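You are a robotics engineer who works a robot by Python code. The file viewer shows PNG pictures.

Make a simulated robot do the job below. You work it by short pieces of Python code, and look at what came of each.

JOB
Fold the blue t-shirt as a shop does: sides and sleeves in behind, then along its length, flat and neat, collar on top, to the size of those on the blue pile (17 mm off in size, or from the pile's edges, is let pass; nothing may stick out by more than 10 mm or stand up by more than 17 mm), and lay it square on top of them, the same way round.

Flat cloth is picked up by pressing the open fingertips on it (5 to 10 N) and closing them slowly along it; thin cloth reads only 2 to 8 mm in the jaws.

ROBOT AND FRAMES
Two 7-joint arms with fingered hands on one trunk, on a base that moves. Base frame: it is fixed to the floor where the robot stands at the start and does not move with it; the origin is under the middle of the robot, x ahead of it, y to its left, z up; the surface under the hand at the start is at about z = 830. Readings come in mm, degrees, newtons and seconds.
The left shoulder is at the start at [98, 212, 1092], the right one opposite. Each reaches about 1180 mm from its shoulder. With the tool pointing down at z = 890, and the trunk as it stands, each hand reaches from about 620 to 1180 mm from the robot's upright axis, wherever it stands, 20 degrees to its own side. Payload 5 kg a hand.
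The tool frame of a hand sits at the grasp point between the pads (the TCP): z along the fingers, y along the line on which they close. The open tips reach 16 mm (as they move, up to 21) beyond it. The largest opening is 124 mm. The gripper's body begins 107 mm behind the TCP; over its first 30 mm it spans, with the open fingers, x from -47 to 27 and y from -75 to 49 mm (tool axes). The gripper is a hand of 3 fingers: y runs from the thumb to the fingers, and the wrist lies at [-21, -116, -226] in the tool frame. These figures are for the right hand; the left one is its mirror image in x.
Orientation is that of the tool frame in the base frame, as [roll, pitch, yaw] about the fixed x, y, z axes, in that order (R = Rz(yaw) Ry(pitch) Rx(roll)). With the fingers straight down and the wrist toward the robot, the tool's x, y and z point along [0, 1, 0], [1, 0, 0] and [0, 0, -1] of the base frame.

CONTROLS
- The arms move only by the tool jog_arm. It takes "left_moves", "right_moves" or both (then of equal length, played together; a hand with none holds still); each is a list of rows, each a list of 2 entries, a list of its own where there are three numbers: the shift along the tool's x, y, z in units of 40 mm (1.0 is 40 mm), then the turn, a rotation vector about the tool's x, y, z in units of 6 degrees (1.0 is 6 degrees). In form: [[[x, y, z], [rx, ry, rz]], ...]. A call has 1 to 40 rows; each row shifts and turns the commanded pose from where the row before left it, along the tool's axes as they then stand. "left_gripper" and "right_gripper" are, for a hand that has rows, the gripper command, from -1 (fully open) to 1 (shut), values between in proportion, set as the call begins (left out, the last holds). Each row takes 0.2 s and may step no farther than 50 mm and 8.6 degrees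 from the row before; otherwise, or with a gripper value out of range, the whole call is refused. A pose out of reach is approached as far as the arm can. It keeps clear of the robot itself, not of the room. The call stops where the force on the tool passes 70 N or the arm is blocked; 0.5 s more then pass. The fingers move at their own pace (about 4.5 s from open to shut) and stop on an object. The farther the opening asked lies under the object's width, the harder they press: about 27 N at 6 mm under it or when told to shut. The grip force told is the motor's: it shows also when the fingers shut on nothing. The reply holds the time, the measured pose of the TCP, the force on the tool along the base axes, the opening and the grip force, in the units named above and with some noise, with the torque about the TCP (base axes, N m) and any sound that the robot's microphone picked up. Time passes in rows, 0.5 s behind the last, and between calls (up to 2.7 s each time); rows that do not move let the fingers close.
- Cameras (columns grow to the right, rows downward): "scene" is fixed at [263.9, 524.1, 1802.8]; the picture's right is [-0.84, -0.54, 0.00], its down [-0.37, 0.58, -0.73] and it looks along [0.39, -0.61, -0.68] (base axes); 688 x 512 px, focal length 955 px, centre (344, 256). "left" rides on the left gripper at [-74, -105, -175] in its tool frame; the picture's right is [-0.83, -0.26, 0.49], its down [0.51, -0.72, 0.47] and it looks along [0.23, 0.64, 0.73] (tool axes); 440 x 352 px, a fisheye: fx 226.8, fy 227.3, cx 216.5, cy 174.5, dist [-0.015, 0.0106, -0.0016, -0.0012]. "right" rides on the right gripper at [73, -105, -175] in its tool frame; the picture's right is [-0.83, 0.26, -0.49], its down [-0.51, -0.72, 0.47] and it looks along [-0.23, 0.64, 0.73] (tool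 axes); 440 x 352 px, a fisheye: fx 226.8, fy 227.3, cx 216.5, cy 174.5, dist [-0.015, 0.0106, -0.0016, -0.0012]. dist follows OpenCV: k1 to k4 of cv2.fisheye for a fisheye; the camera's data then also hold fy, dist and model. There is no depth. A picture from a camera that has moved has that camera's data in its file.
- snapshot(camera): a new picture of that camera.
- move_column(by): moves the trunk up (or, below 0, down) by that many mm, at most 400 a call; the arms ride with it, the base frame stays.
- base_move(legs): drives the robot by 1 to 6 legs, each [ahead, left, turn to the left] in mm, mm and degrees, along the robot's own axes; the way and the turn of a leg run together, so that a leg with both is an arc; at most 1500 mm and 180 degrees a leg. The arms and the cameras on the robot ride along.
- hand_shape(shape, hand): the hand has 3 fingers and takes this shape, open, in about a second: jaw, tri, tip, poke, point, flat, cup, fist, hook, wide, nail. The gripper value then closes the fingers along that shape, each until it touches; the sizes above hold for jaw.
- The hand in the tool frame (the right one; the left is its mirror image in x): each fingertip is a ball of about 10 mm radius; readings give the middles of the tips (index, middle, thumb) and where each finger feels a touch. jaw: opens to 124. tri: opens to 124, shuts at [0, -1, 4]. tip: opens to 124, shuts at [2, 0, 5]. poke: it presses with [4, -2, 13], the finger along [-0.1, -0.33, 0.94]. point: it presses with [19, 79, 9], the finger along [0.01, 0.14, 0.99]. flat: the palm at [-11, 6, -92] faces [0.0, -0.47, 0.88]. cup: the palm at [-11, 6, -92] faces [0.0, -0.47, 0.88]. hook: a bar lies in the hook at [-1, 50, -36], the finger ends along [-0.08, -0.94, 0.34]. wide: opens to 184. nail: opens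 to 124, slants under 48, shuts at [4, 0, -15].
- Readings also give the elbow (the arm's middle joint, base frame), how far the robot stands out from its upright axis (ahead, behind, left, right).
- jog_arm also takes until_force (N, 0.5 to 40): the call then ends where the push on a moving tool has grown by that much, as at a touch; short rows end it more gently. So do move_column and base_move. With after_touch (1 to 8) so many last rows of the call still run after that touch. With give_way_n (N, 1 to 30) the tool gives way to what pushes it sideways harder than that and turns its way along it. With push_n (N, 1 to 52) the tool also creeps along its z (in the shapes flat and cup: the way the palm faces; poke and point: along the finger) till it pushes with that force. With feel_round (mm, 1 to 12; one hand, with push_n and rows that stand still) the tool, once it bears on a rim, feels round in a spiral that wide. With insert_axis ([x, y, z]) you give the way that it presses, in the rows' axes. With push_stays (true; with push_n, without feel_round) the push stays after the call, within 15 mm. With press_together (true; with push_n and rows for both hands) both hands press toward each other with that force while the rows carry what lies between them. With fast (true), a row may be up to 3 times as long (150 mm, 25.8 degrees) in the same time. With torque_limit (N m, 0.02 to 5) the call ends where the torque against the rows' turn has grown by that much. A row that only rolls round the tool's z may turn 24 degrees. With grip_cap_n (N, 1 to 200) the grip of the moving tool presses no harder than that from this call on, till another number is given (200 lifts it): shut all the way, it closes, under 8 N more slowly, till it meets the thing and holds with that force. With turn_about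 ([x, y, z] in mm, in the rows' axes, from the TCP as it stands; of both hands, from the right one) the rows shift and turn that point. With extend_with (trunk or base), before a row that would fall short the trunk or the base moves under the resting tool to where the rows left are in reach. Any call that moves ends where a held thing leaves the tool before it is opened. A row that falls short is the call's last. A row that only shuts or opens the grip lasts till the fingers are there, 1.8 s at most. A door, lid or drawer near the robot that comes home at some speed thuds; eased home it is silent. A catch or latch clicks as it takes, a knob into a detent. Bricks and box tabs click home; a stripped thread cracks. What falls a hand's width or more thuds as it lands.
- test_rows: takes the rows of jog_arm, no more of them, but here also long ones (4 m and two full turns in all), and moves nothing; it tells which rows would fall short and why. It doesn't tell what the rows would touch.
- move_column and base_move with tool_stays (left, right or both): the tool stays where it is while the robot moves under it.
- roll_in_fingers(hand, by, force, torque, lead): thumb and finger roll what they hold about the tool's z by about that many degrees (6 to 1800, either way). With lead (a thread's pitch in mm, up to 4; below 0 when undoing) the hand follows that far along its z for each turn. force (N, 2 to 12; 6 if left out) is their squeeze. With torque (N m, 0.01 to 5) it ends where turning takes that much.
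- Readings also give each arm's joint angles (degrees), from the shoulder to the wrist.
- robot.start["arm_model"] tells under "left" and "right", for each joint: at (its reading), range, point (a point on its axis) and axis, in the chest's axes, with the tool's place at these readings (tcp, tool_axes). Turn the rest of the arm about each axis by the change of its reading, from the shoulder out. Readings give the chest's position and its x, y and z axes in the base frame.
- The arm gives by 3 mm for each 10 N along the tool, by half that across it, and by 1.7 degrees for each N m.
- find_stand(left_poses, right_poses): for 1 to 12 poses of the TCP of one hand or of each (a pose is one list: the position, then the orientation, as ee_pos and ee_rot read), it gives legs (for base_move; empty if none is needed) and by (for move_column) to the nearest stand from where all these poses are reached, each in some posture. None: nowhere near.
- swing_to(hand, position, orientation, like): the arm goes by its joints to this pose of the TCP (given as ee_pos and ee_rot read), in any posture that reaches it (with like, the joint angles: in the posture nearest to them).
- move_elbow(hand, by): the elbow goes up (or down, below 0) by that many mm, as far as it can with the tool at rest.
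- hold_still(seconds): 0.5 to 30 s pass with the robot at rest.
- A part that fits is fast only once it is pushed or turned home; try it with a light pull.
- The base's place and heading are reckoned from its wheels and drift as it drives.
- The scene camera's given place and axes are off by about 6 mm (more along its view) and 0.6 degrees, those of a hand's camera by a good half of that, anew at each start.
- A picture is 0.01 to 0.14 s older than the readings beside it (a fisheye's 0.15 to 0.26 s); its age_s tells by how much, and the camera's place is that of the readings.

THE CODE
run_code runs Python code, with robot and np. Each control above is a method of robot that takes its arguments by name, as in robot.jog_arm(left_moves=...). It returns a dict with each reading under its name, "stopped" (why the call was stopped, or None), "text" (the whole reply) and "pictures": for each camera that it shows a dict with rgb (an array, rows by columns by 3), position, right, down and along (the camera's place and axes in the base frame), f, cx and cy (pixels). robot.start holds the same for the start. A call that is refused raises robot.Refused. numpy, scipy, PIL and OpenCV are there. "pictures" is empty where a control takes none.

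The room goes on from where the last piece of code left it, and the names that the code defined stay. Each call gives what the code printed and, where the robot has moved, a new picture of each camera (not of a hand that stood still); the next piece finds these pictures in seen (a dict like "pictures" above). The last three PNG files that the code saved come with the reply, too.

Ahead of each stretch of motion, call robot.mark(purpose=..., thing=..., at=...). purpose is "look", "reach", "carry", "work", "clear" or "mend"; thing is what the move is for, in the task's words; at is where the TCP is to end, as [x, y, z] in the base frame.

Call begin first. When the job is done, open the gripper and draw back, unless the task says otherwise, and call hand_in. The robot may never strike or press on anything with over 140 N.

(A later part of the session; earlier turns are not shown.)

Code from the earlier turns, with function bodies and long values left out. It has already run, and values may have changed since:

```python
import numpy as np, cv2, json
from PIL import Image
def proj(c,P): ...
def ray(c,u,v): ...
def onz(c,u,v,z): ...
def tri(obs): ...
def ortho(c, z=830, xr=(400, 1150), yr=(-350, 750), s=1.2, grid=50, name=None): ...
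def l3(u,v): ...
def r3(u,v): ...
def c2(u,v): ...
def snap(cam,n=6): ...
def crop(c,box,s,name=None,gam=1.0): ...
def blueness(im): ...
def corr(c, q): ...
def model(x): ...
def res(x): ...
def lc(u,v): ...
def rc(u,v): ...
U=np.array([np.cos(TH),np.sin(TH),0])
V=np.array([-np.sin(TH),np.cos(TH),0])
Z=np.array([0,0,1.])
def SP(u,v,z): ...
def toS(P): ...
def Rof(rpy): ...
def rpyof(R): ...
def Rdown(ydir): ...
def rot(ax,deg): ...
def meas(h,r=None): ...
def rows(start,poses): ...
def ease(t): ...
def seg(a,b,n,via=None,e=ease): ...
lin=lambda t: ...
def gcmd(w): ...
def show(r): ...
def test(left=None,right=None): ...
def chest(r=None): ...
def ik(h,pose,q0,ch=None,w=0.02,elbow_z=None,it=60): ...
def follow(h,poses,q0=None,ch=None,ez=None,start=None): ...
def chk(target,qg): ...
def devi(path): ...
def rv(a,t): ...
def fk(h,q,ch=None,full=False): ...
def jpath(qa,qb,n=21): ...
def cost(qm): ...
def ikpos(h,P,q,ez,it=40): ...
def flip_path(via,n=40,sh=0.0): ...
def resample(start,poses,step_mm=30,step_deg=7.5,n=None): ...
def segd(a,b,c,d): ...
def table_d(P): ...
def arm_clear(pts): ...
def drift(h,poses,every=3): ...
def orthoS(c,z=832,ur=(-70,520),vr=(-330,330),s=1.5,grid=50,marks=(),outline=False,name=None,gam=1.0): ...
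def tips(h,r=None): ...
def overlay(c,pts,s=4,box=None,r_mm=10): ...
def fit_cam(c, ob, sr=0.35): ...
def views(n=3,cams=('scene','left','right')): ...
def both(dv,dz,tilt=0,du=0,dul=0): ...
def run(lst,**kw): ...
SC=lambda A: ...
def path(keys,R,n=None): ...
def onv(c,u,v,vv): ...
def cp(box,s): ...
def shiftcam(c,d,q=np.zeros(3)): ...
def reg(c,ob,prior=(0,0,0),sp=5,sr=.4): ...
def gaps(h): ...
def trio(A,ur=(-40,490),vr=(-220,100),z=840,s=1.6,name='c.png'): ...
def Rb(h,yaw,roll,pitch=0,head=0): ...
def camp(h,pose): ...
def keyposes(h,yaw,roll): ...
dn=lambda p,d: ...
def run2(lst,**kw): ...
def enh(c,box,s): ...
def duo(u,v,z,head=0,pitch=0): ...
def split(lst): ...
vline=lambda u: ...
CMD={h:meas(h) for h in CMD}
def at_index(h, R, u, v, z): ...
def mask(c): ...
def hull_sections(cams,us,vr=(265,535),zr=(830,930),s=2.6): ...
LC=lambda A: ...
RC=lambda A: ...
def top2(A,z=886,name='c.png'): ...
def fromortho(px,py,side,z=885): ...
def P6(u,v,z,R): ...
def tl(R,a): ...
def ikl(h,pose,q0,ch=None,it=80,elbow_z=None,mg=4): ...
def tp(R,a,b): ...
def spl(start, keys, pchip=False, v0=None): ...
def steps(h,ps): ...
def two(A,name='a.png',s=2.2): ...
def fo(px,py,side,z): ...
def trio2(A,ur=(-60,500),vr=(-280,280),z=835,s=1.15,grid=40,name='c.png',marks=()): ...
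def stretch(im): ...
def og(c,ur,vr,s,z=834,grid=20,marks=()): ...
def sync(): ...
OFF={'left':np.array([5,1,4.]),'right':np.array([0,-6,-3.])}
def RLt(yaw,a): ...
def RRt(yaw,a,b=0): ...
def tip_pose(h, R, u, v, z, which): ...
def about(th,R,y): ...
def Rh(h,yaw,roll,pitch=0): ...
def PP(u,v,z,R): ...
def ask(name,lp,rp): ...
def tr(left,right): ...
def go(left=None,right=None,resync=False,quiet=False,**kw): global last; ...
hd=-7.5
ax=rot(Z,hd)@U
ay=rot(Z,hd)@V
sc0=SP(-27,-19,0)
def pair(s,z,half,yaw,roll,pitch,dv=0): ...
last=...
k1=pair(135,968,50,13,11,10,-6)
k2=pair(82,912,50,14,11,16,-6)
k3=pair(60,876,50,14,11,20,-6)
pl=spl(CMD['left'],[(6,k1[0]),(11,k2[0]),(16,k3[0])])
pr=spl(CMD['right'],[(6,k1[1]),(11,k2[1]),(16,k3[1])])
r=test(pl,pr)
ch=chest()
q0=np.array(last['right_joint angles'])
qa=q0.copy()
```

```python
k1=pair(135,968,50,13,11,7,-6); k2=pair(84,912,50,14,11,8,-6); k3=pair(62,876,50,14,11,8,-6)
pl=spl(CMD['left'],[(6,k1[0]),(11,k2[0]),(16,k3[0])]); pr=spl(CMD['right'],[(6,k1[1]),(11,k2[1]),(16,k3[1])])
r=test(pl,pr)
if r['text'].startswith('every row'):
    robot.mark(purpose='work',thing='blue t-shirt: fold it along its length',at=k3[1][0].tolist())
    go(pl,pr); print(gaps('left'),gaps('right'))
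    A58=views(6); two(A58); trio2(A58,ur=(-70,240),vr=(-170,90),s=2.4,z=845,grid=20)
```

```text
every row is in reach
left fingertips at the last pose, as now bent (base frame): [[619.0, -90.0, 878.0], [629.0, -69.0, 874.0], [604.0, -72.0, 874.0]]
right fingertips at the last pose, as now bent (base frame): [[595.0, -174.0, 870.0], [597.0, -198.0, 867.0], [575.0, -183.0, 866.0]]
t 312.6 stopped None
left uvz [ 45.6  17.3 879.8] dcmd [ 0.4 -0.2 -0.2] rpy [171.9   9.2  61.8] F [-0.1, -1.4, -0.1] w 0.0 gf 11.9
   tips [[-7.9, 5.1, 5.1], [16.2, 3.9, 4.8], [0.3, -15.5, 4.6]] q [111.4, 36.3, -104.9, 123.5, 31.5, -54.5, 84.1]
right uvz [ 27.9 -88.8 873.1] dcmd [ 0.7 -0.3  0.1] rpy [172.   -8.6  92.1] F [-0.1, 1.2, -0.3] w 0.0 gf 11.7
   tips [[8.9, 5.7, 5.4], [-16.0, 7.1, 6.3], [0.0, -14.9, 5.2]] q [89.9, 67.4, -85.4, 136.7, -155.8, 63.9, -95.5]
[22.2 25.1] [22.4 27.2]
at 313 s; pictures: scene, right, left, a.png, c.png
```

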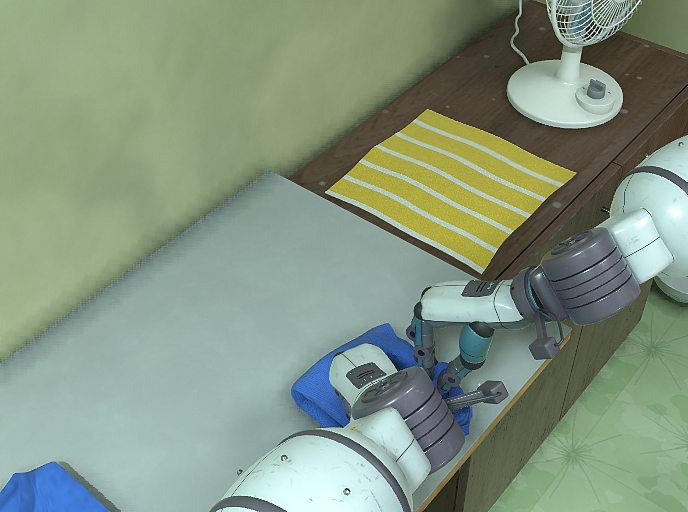

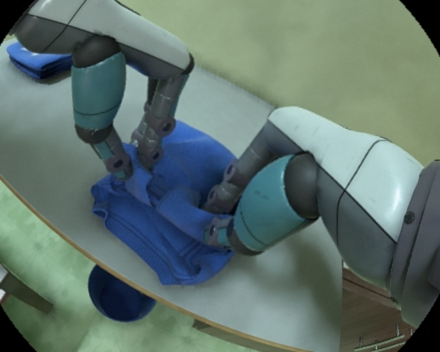

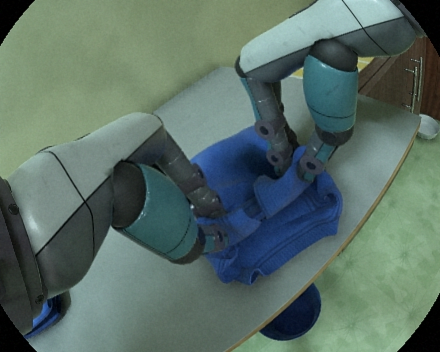

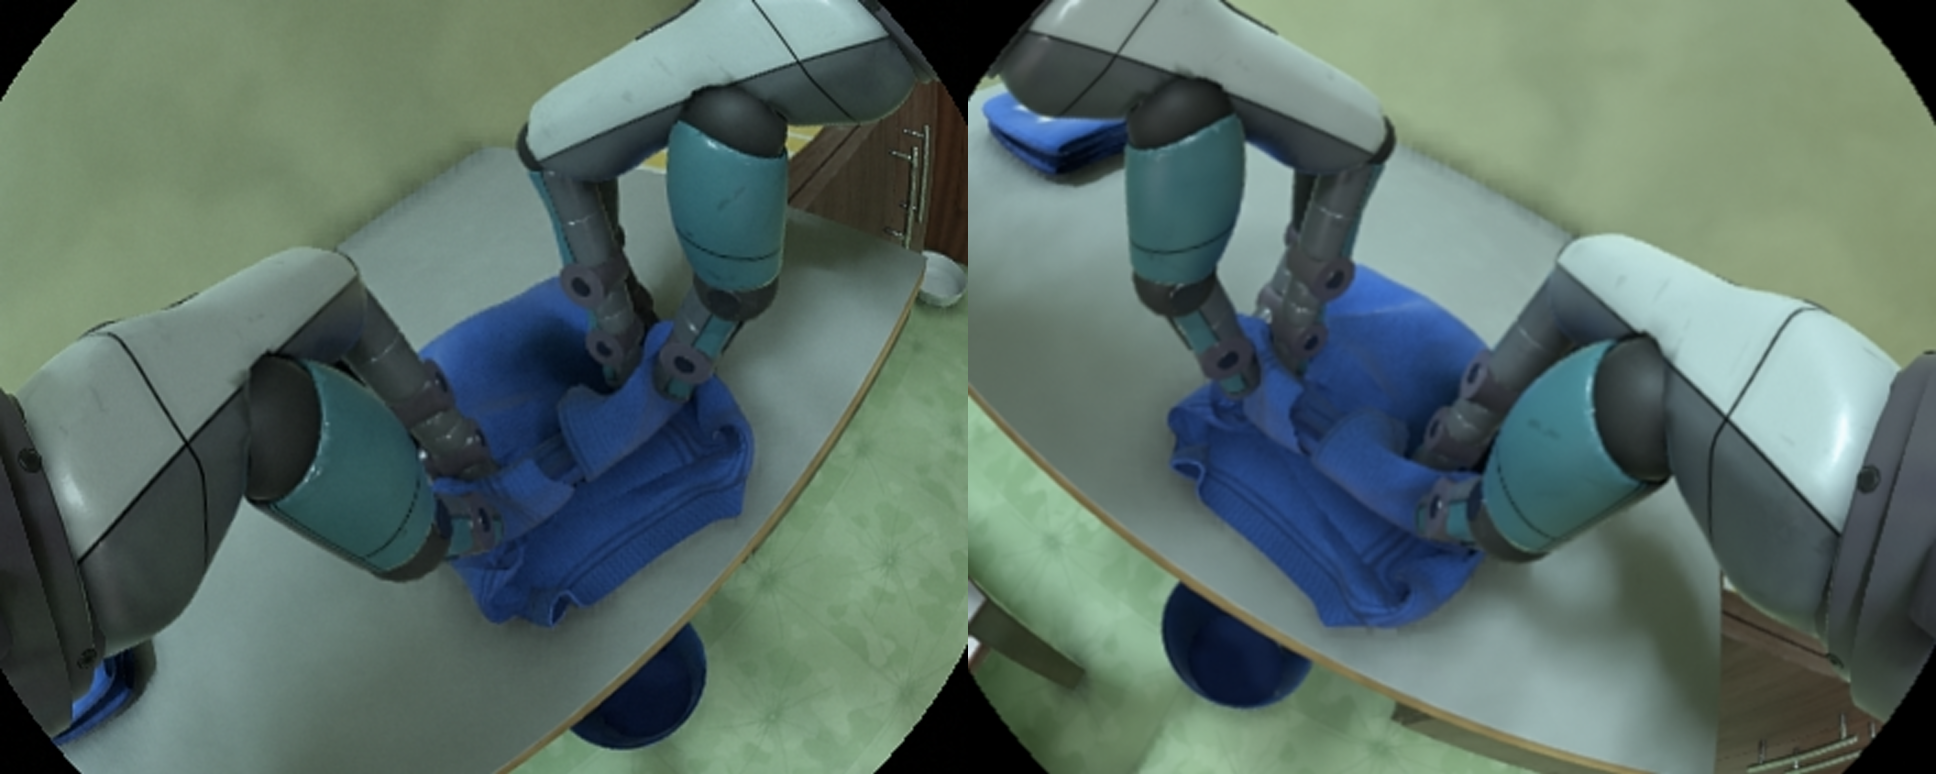

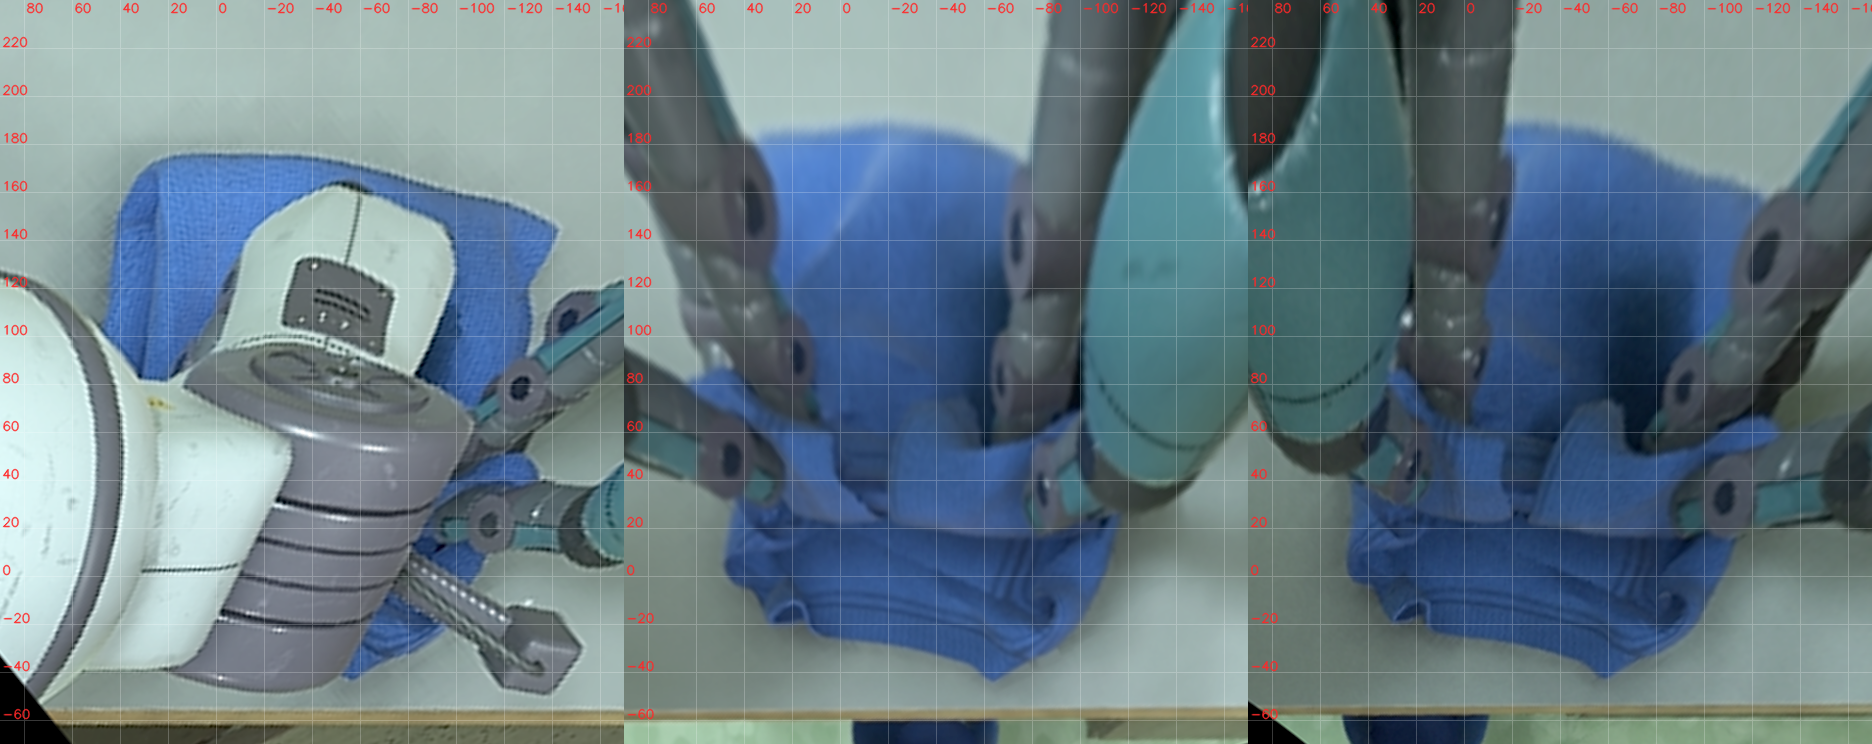

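```python
sync()
ks=[(5,pair(105,935,49.5,14,11,8,-6)),(10,pair(185,985,49.5,13,11,6,-6)),(16,pair(268,962,49.5,13,11,2,-8))]
pl=spl(CMD['left'],[(i,k[0]) for i,k in ks]); pr=spl(CMD['right'],[(i,k[1]) for i,k in ks])
ks=[(5,pair(215,979,49.5,13,11,5,-6)),(10,pair(150,958,49.5,13,11,7,-6)),(14,pair(106,912,49.5,14,11,9,-6)),(19,pair(88,876,49.5,14,11,11,-6))]
pl+=spl(pl[-1],[(i,k[0]) for i,k in ks]); pr+=spl(pr[-1],[(i,k[1]) for i,k in ks])
print(steps('left',pl),steps('right',pr),len(pl))
r=test(pl,pr)
if r['text'].startswith('every row'):
    robot.mark(purpose='mend',thing='blue t-shirt: set the length fold 17 mm farther from the collar',at=pr[-1][0].tolist())
    go(pl,pr); print(gaps('left'),gaps('right'))
    A59=views(6); two(A59); trio2(A59,ur=(-70,240),vr=(-170,90),s=2.4,z=845,grid=20)
```

```text
(21.1, 0.9) (21.0, 0.9) 35
every row is in reach
left fingertips at the last pose, as now bent (base frame): [[644.0, -95.0, 878.0], [655.0, -74.0, 875.0], [629.0, -79.0, 874.0]]
right fingertips at the last pose, as now bent (base frame): [[620.0, -177.0, 869.0], [623.0, -203.0, 866.0], [601.0, -187.0, 865.0]]
t 320.7 stopped None
left uvz [ 70.5  12.7 881.3] dcmd [-0.5 -0.9  1.3] rpy [169.5   7.7  60.8] F [0.1, -0.7, -0.1] w 0.0 gf 12.2
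   tips [[-9.1, 3.7, 5.0], [16.2, 3.9, 4.8], [0.3, -15.5, 4.6]] q [111.7, 35.1, -105.1, 120.9, 29.5, -53.1, 83.3]
right uvz [ 52.9 -91.3 872.8] dcmd [-0.1  0.3 -0.2] rpy [169.4  -8.3  92.9] F [-0.7, 1.2, 0.0] w 0.0 gf 11.8
   tips [[8.1, 4.5, 5.4], [-14.9, 6.0, 5.6], [-0.8, -14.5, 4.7]] q [90.3, 67.0, -85.8, 134.2, -158.1, 61.4, -95.8]
[21.4 25.1] [21.  24.9]
at 322 s; pictures: scene, right, left, a.png, c.png
```

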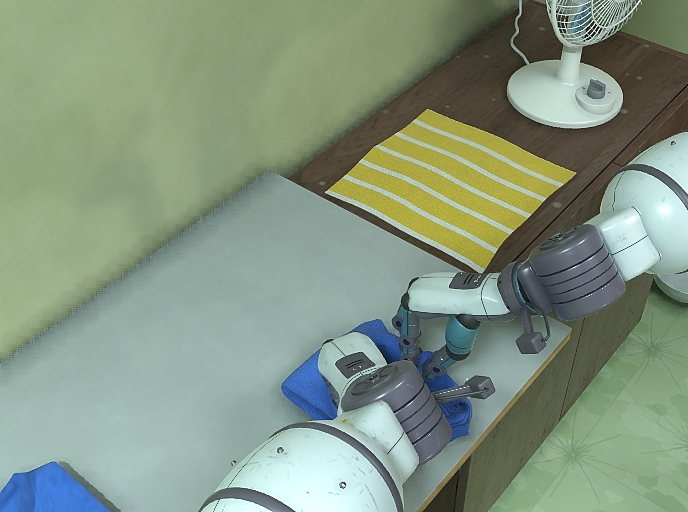

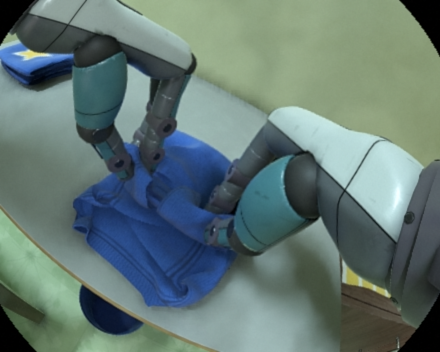

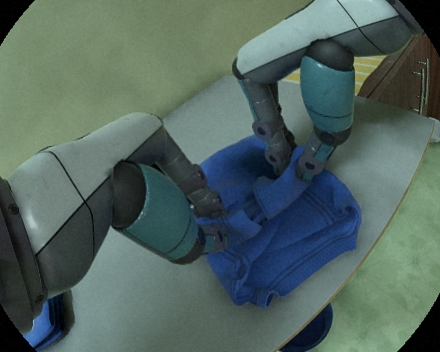

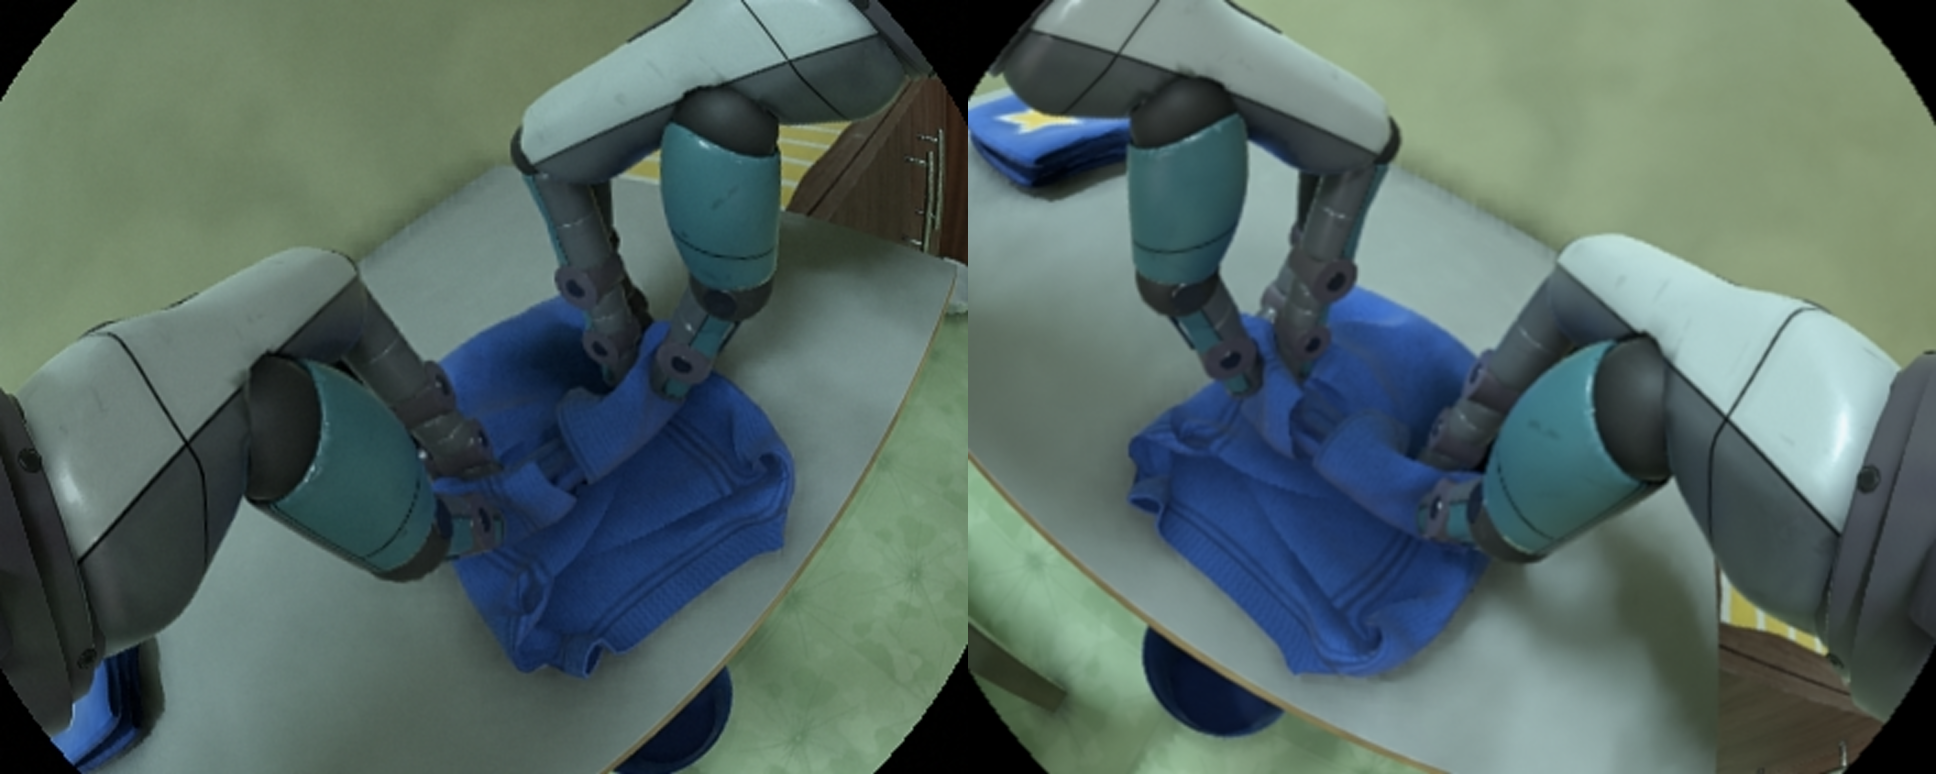

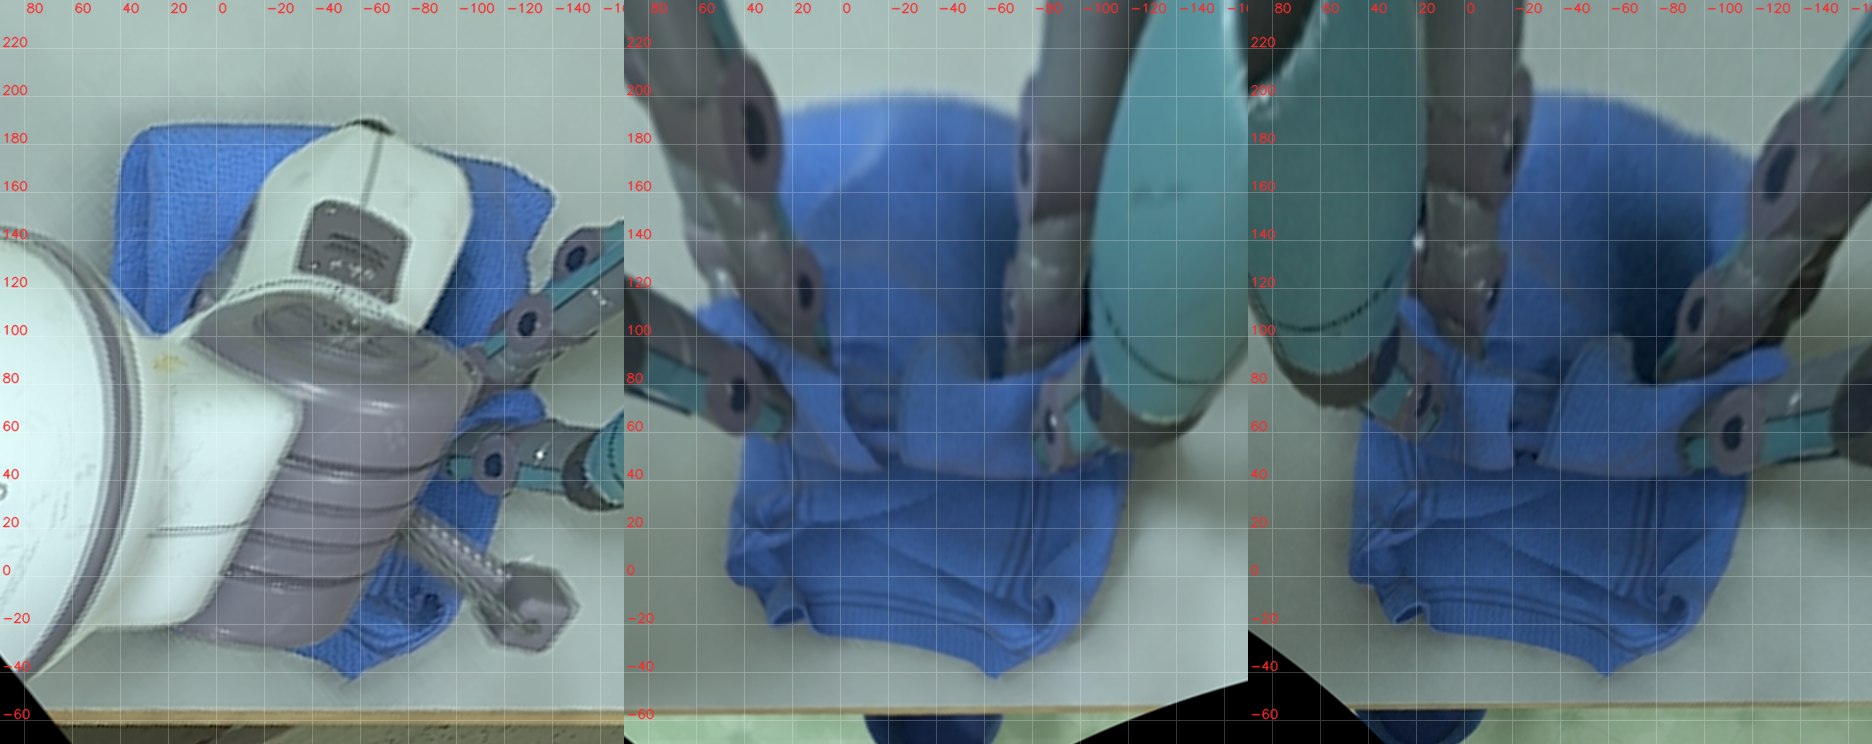

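```python
import inspect
A60=views()
two(A60)
trio2(A60,ur=(-100,300),vr=(-200,160),z=840,s=1.6)
```

```text
at 322 s; pictures: a.png, c.png
```

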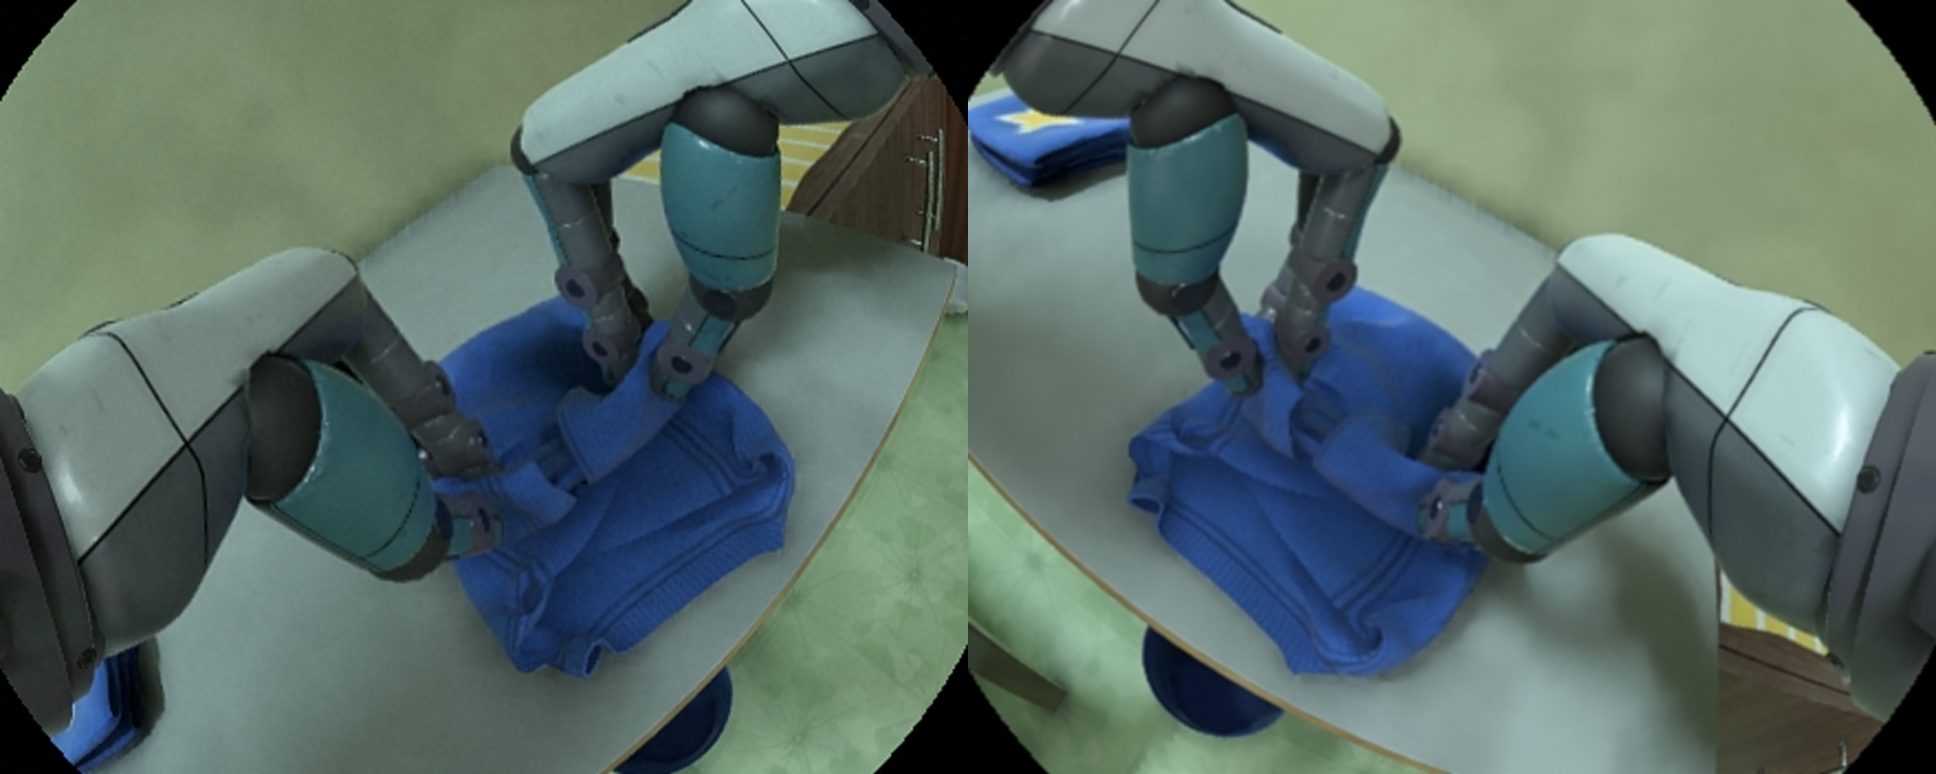

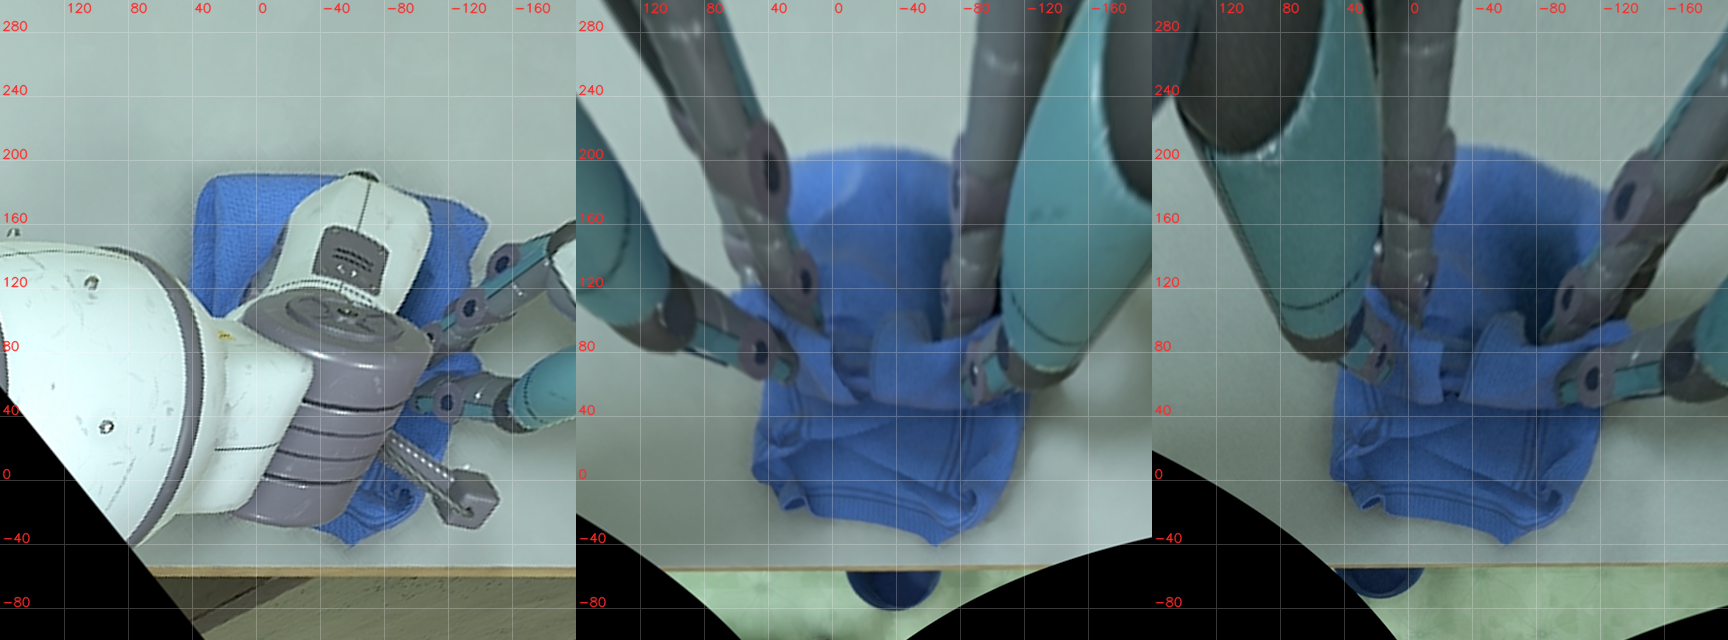

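```python
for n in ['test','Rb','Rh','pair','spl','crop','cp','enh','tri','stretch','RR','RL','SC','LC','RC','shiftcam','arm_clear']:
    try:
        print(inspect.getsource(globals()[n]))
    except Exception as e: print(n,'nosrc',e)
def big(A,box,s=5,name='a.png',cams=('left','right')):
    ims=[]
    for k,b in zip(cams,box):
        im=A[k]['rgb'].astype(np.uint8)[b[1]:b[3],b[0]:b[2]]
        im=cv2.resize(im,None,fx=s,fy=s,interpolation=cv2.INTER_CUBIC)
        ims.append((255*(im/255.)**.7).astype(np.uint8))
    H=max(i.shape[0] for i in ims)
    ims=[np.pad(i,((0,H-i.shape[0]),(0,0),(0,0))) for i in ims]
    Image.fromarray(np.hstack(ims)).save(name)
big(A60,[(180,120,370,315),(60,120,250,315)])
for h in ('left','right'): print(h,[toS(t).round(0) for t in tips(h)])
```

```text
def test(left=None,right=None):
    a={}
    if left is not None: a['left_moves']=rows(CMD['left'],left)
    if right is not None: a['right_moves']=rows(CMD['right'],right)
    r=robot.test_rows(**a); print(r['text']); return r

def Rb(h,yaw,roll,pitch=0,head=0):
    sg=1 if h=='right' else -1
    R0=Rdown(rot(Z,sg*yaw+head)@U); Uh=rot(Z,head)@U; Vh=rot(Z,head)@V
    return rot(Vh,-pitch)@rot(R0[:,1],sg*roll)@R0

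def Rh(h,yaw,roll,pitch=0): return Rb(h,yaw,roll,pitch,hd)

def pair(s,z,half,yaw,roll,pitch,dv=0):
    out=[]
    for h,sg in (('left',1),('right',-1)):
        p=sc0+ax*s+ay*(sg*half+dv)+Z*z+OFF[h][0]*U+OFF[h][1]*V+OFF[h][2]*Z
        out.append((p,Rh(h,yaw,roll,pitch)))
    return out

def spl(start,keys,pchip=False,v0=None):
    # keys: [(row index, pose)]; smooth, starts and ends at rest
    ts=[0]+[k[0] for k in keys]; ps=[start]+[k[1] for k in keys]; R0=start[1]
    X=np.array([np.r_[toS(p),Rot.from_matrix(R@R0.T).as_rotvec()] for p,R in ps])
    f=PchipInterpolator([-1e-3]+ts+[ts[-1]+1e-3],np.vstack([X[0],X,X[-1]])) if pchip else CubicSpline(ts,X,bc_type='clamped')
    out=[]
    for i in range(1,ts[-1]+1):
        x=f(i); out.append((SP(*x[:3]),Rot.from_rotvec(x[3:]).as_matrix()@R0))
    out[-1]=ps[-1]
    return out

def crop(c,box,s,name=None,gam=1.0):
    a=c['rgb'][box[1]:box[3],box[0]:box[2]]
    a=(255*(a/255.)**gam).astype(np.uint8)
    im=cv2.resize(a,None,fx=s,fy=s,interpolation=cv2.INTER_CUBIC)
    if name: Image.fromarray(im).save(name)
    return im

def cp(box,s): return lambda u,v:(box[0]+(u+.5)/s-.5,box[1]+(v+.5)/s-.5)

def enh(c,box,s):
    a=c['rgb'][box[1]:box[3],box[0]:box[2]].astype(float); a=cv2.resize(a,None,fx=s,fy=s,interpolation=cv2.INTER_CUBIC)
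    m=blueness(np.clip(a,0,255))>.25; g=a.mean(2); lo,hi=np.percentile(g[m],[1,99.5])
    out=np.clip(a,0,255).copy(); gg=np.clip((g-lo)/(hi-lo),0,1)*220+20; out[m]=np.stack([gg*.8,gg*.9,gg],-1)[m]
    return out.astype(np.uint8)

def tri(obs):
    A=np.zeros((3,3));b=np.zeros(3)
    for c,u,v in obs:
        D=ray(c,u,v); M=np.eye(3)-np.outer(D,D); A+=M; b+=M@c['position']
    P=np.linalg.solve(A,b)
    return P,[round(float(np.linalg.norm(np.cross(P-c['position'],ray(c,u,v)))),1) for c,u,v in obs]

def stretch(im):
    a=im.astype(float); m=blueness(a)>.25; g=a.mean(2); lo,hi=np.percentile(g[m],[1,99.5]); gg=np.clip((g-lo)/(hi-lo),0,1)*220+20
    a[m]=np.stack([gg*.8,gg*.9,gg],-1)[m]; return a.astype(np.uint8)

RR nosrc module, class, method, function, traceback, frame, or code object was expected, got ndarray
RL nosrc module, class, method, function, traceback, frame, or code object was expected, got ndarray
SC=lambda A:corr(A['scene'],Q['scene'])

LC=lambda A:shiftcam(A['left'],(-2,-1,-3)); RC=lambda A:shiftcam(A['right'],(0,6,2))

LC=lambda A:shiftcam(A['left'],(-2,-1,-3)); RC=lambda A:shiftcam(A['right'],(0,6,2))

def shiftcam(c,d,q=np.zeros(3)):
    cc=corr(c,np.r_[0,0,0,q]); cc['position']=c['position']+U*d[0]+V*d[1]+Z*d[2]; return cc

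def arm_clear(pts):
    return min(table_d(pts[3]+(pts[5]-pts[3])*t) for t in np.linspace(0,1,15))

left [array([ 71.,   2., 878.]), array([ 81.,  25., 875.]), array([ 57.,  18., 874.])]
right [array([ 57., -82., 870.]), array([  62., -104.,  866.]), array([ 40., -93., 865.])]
at 322 s; pictures: a.png
```

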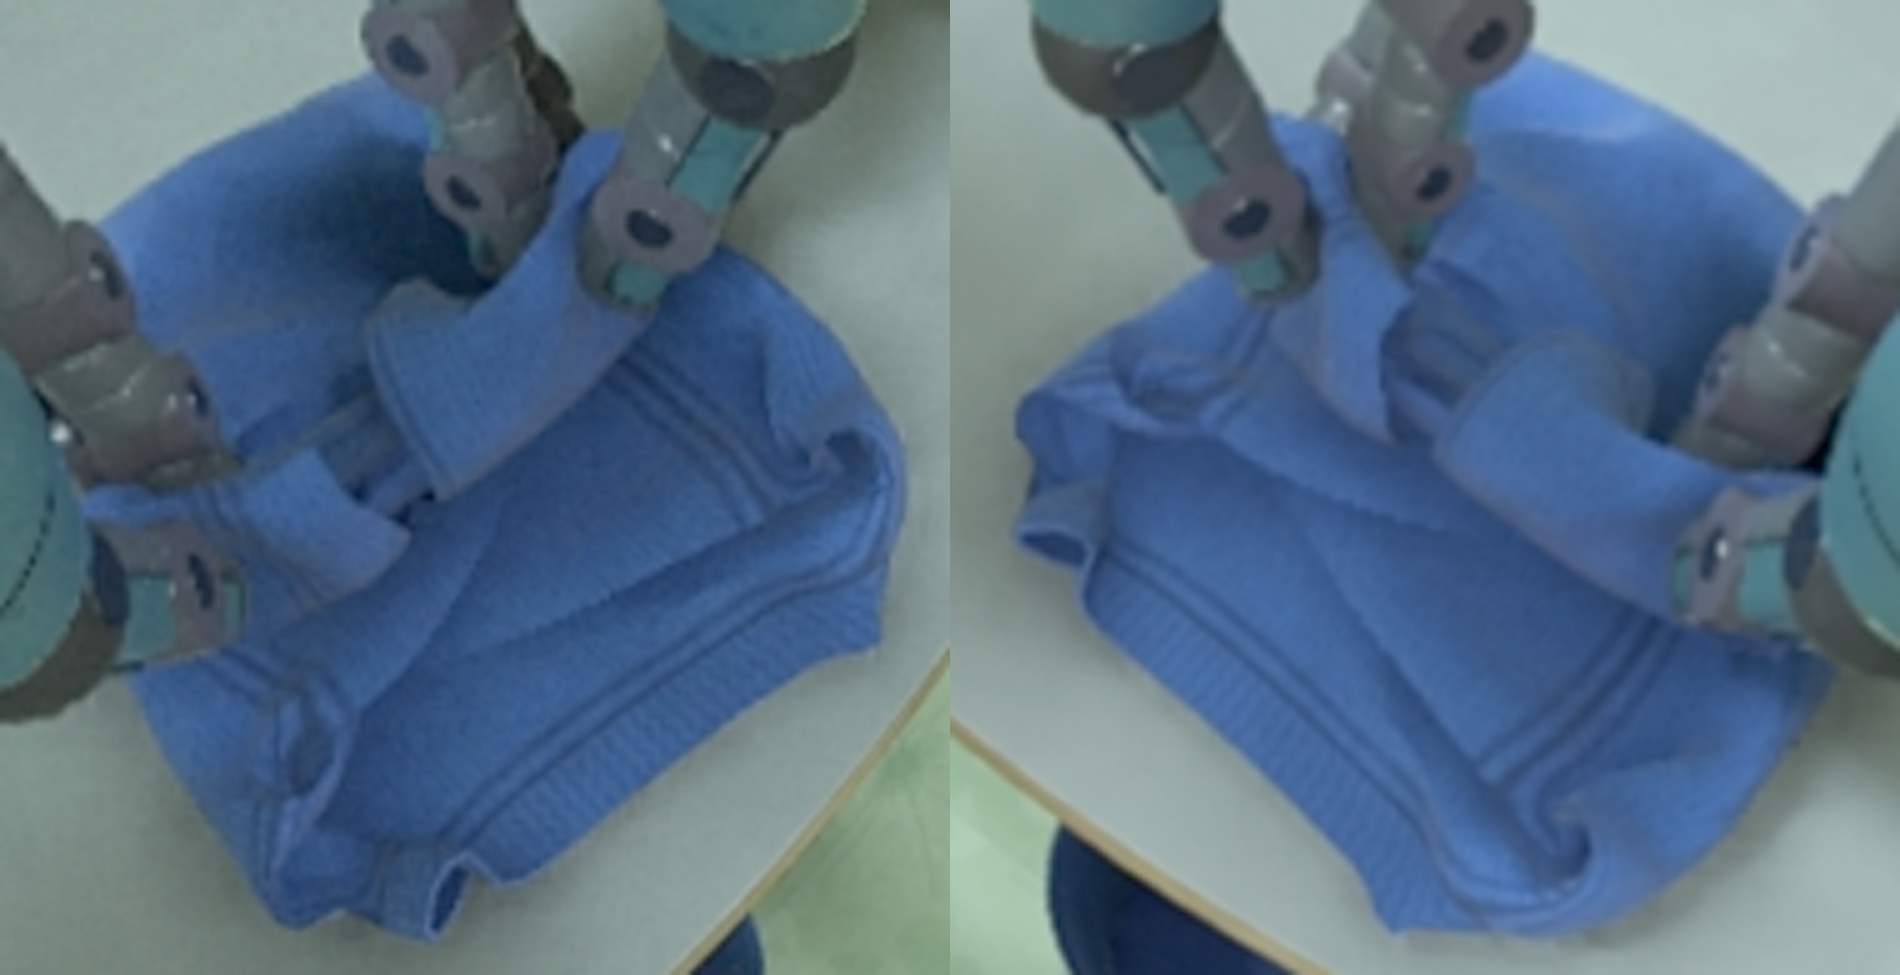

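```python
sync()
from scipy.interpolate import PchipInterpolator
def fref(h,w): return np.array([4 if h=='left' else -4, 5+min(w,5)+w/2,5.])
def release_path(h,N=24,W=45):
    p0,R0=CMD[h]; f0=p0+R0@np.array([4 if h=='left' else -4,4.5,5.])
    ts=[0,8,16,20,24]
    fs=PchipInterpolator([-1]+ts+[25],[0,0,-12,-52,-66,-70,-70]); fz=PchipInterpolator([-1]+ts+[25],[0,0,-1,4,26,50,50])
    fp=PchipInterpolator([-1]+ts+[25],[11,11,-6,-12,-10,-8,-8])
    out=[]
    for i in range(1,N+1):
        w=min(W,5.5*i); R=Rh(h,14,11,float(fp(i)))
        out.append((f0+ax*float(fs(i))+Z*float(fz(i))-R@fref(h,w),R))
    return out
print(ax,ay,toS(sc0))
PL,PR=release_path('left'),release_path('right')
print(steps('left',PL),steps('right',PR))
drift('left',PL,4);drift('right',PR,4)
test(PL,PR)
print([toS(p).round(0) for p,R in PR[::3]])
print([np.linalg.norm(camp('left',a)-camp('right',b)).round(0) for a,b in zip(PL[::3],PR[::3])])
```

```text
[ 1.  -0.2  0. ] [0.2 1.  0. ] [-27. -19.   0.]
(8.5, 2.9) (8.5, 2.9)
left 0 [ 111.   36. -105.  122.   29.  -53.   84.] err 0 elbow [ 478.  464. 1184.] clear 246
left 4 [ 115.   35. -106.  120.   45.  -52.   79.] err 0 elbow [ 484.  458. 1212.] clear 268
left 8 [ 118.   35. -107.  119.   57.  -52.   74.] err 0 elbow [ 486.  455. 1230.] clear 283
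left 12 [ 119.   35. -107.  120.   62.  -53.   73.] err 0 elbow [ 485.  457. 1237.] clear 291
left 16 [ 120.   36. -107.  122.   63.  -54.   75.] err 0 elbow [ 481.  463. 1241.] clear 298
left 20 [ 121.   37. -106.  126.   61.  -56.   77.] err 0 elbow [ 475.  472. 1253.] clear 321
left 23 [ 122.   38. -105.  128.   60.  -56.   78.] err 0 elbow [ 472.  476. 1261.] clear 336
right 0 [  90.   67.  -86.  135. -158.   62.  -95.] err 0 elbow [ 267. -639. 1139.] clear 242
right 4 [  93.   68.  -85.  134. -143.   62. -100.] err 0 elbow [ 270. -640. 1151.] clear 261
right 8 [  95.   68.  -85.  133. -132.   63. -103.] err 0 elbow [ 272. -641. 1159.] clear 275
right 12 [  96.   68.  -85.  134. -127.   64. -104.] err 0 elbow [ 270. -642. 1162.] clear 283
right 16 [  96.   69.  -85.  136. -127.   65. -102.] err 0 elbow [ 266. -645. 1165.] clear 292
right 20 [  98.   70.  -84.  140. -128.   67. -100.] err 0 elbow [ 260. -649. 1173.] clear 318
right 23 [  99.   70.  -83.  141. -128.   69. -100.] err 0 elbow [ 258. -650. 1178.] clear 334
every row is in reach
left fingertips at the last pose, as now bent (base frame): [[551.0, -67.0, 933.0], [561.0, -45.0, 927.0], [537.0, -50.0, 934.0]]
right fingertips at the last pose, as now bent (base frame): [[525.0, -164.0, 923.0], [526.0, -186.0, 918.0], [505.0, -173.0, 926.0]]
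[array([ 45., -92., 871.]), array([ 33., -93., 872.]), array([ 20., -93., 875.]), array([  8., -92., 878.]), array([ -8., -90., 881.]), array([-24., -88., 884.]), array([-36., -86., 899.]), array([-41., -86., 920.])]
[np.float64(85.0), np.float64(89.0), np.float64(93.0), np.float64(95.0), np.float64(95.0), np.float64(95.0), np.float64(95.0), np.float64(95.0)]
at 322 s; pictures: scene
```

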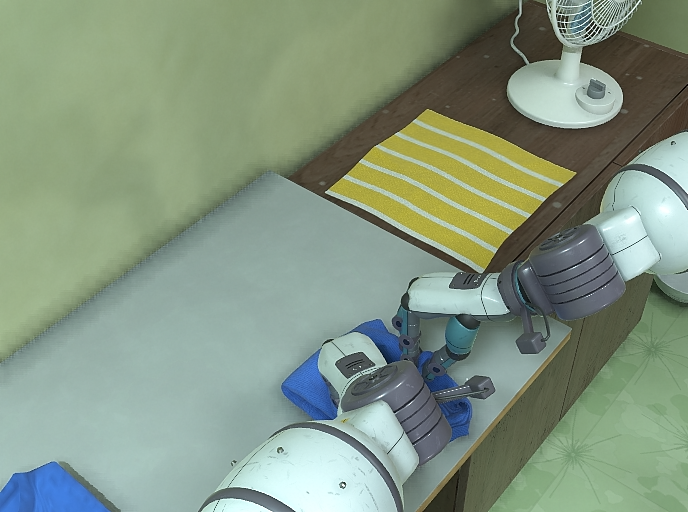

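```python
robot.mark(purpose='clear',thing='hem of the blue t-shirt',at=PL[-1][0].tolist())
go(PL[:10],PR[:10],left_gripper=gcmd(45),right_gripper=gcmd(45))
A61=views()
big(A61,[(170,110,370,315),(60,110,260,315)],s=4.7)
for h in ('left','right'): print(h,[toS(t).round(0) for t in tips(h)])
```

```text
t 324.8 stopped None
left uvz [ 27.7  26.  885.4] dcmd [ 0.4  0.8 -0.8] rpy [-172.1   13.3   64.6] F [0.0, 0.1, -0.3] w 44.5 gf 0.1
   tips [[-7.2, 32.2, 5.2], [15.9, 31.6, 5.1], [-0.2, -34.0, 4.4]] q [118.4, 34.7, -107.4, 118.8, 58.4, -51.3, 74.3]
right uvz [  7.7 -92.  877.1] dcmd [-0.2  0.2 -0.6] rpy [-172.1  -13.1   89.1] F [0.1, 0.1, -0.8] w 45.0 gf 0.2
   tips [[8.3, 31.7, 5.2], [-15.6, 31.9, 5.3], [-0.2, -33.5, 3.7]] q [95.8, 68.0, -85.5, 132.9, -130.9, 62.5, -103.1]
left [array([ 54.,   7., 878.]), array([ 61.,  28., 873.]), array([ -5.,  38., 886.])]
right [array([ 37., -79., 870.]), array([  40., -102.,  864.]), array([-26., -95., 878.])]
at 325 s; pictures: scene, right, left, a.png
```

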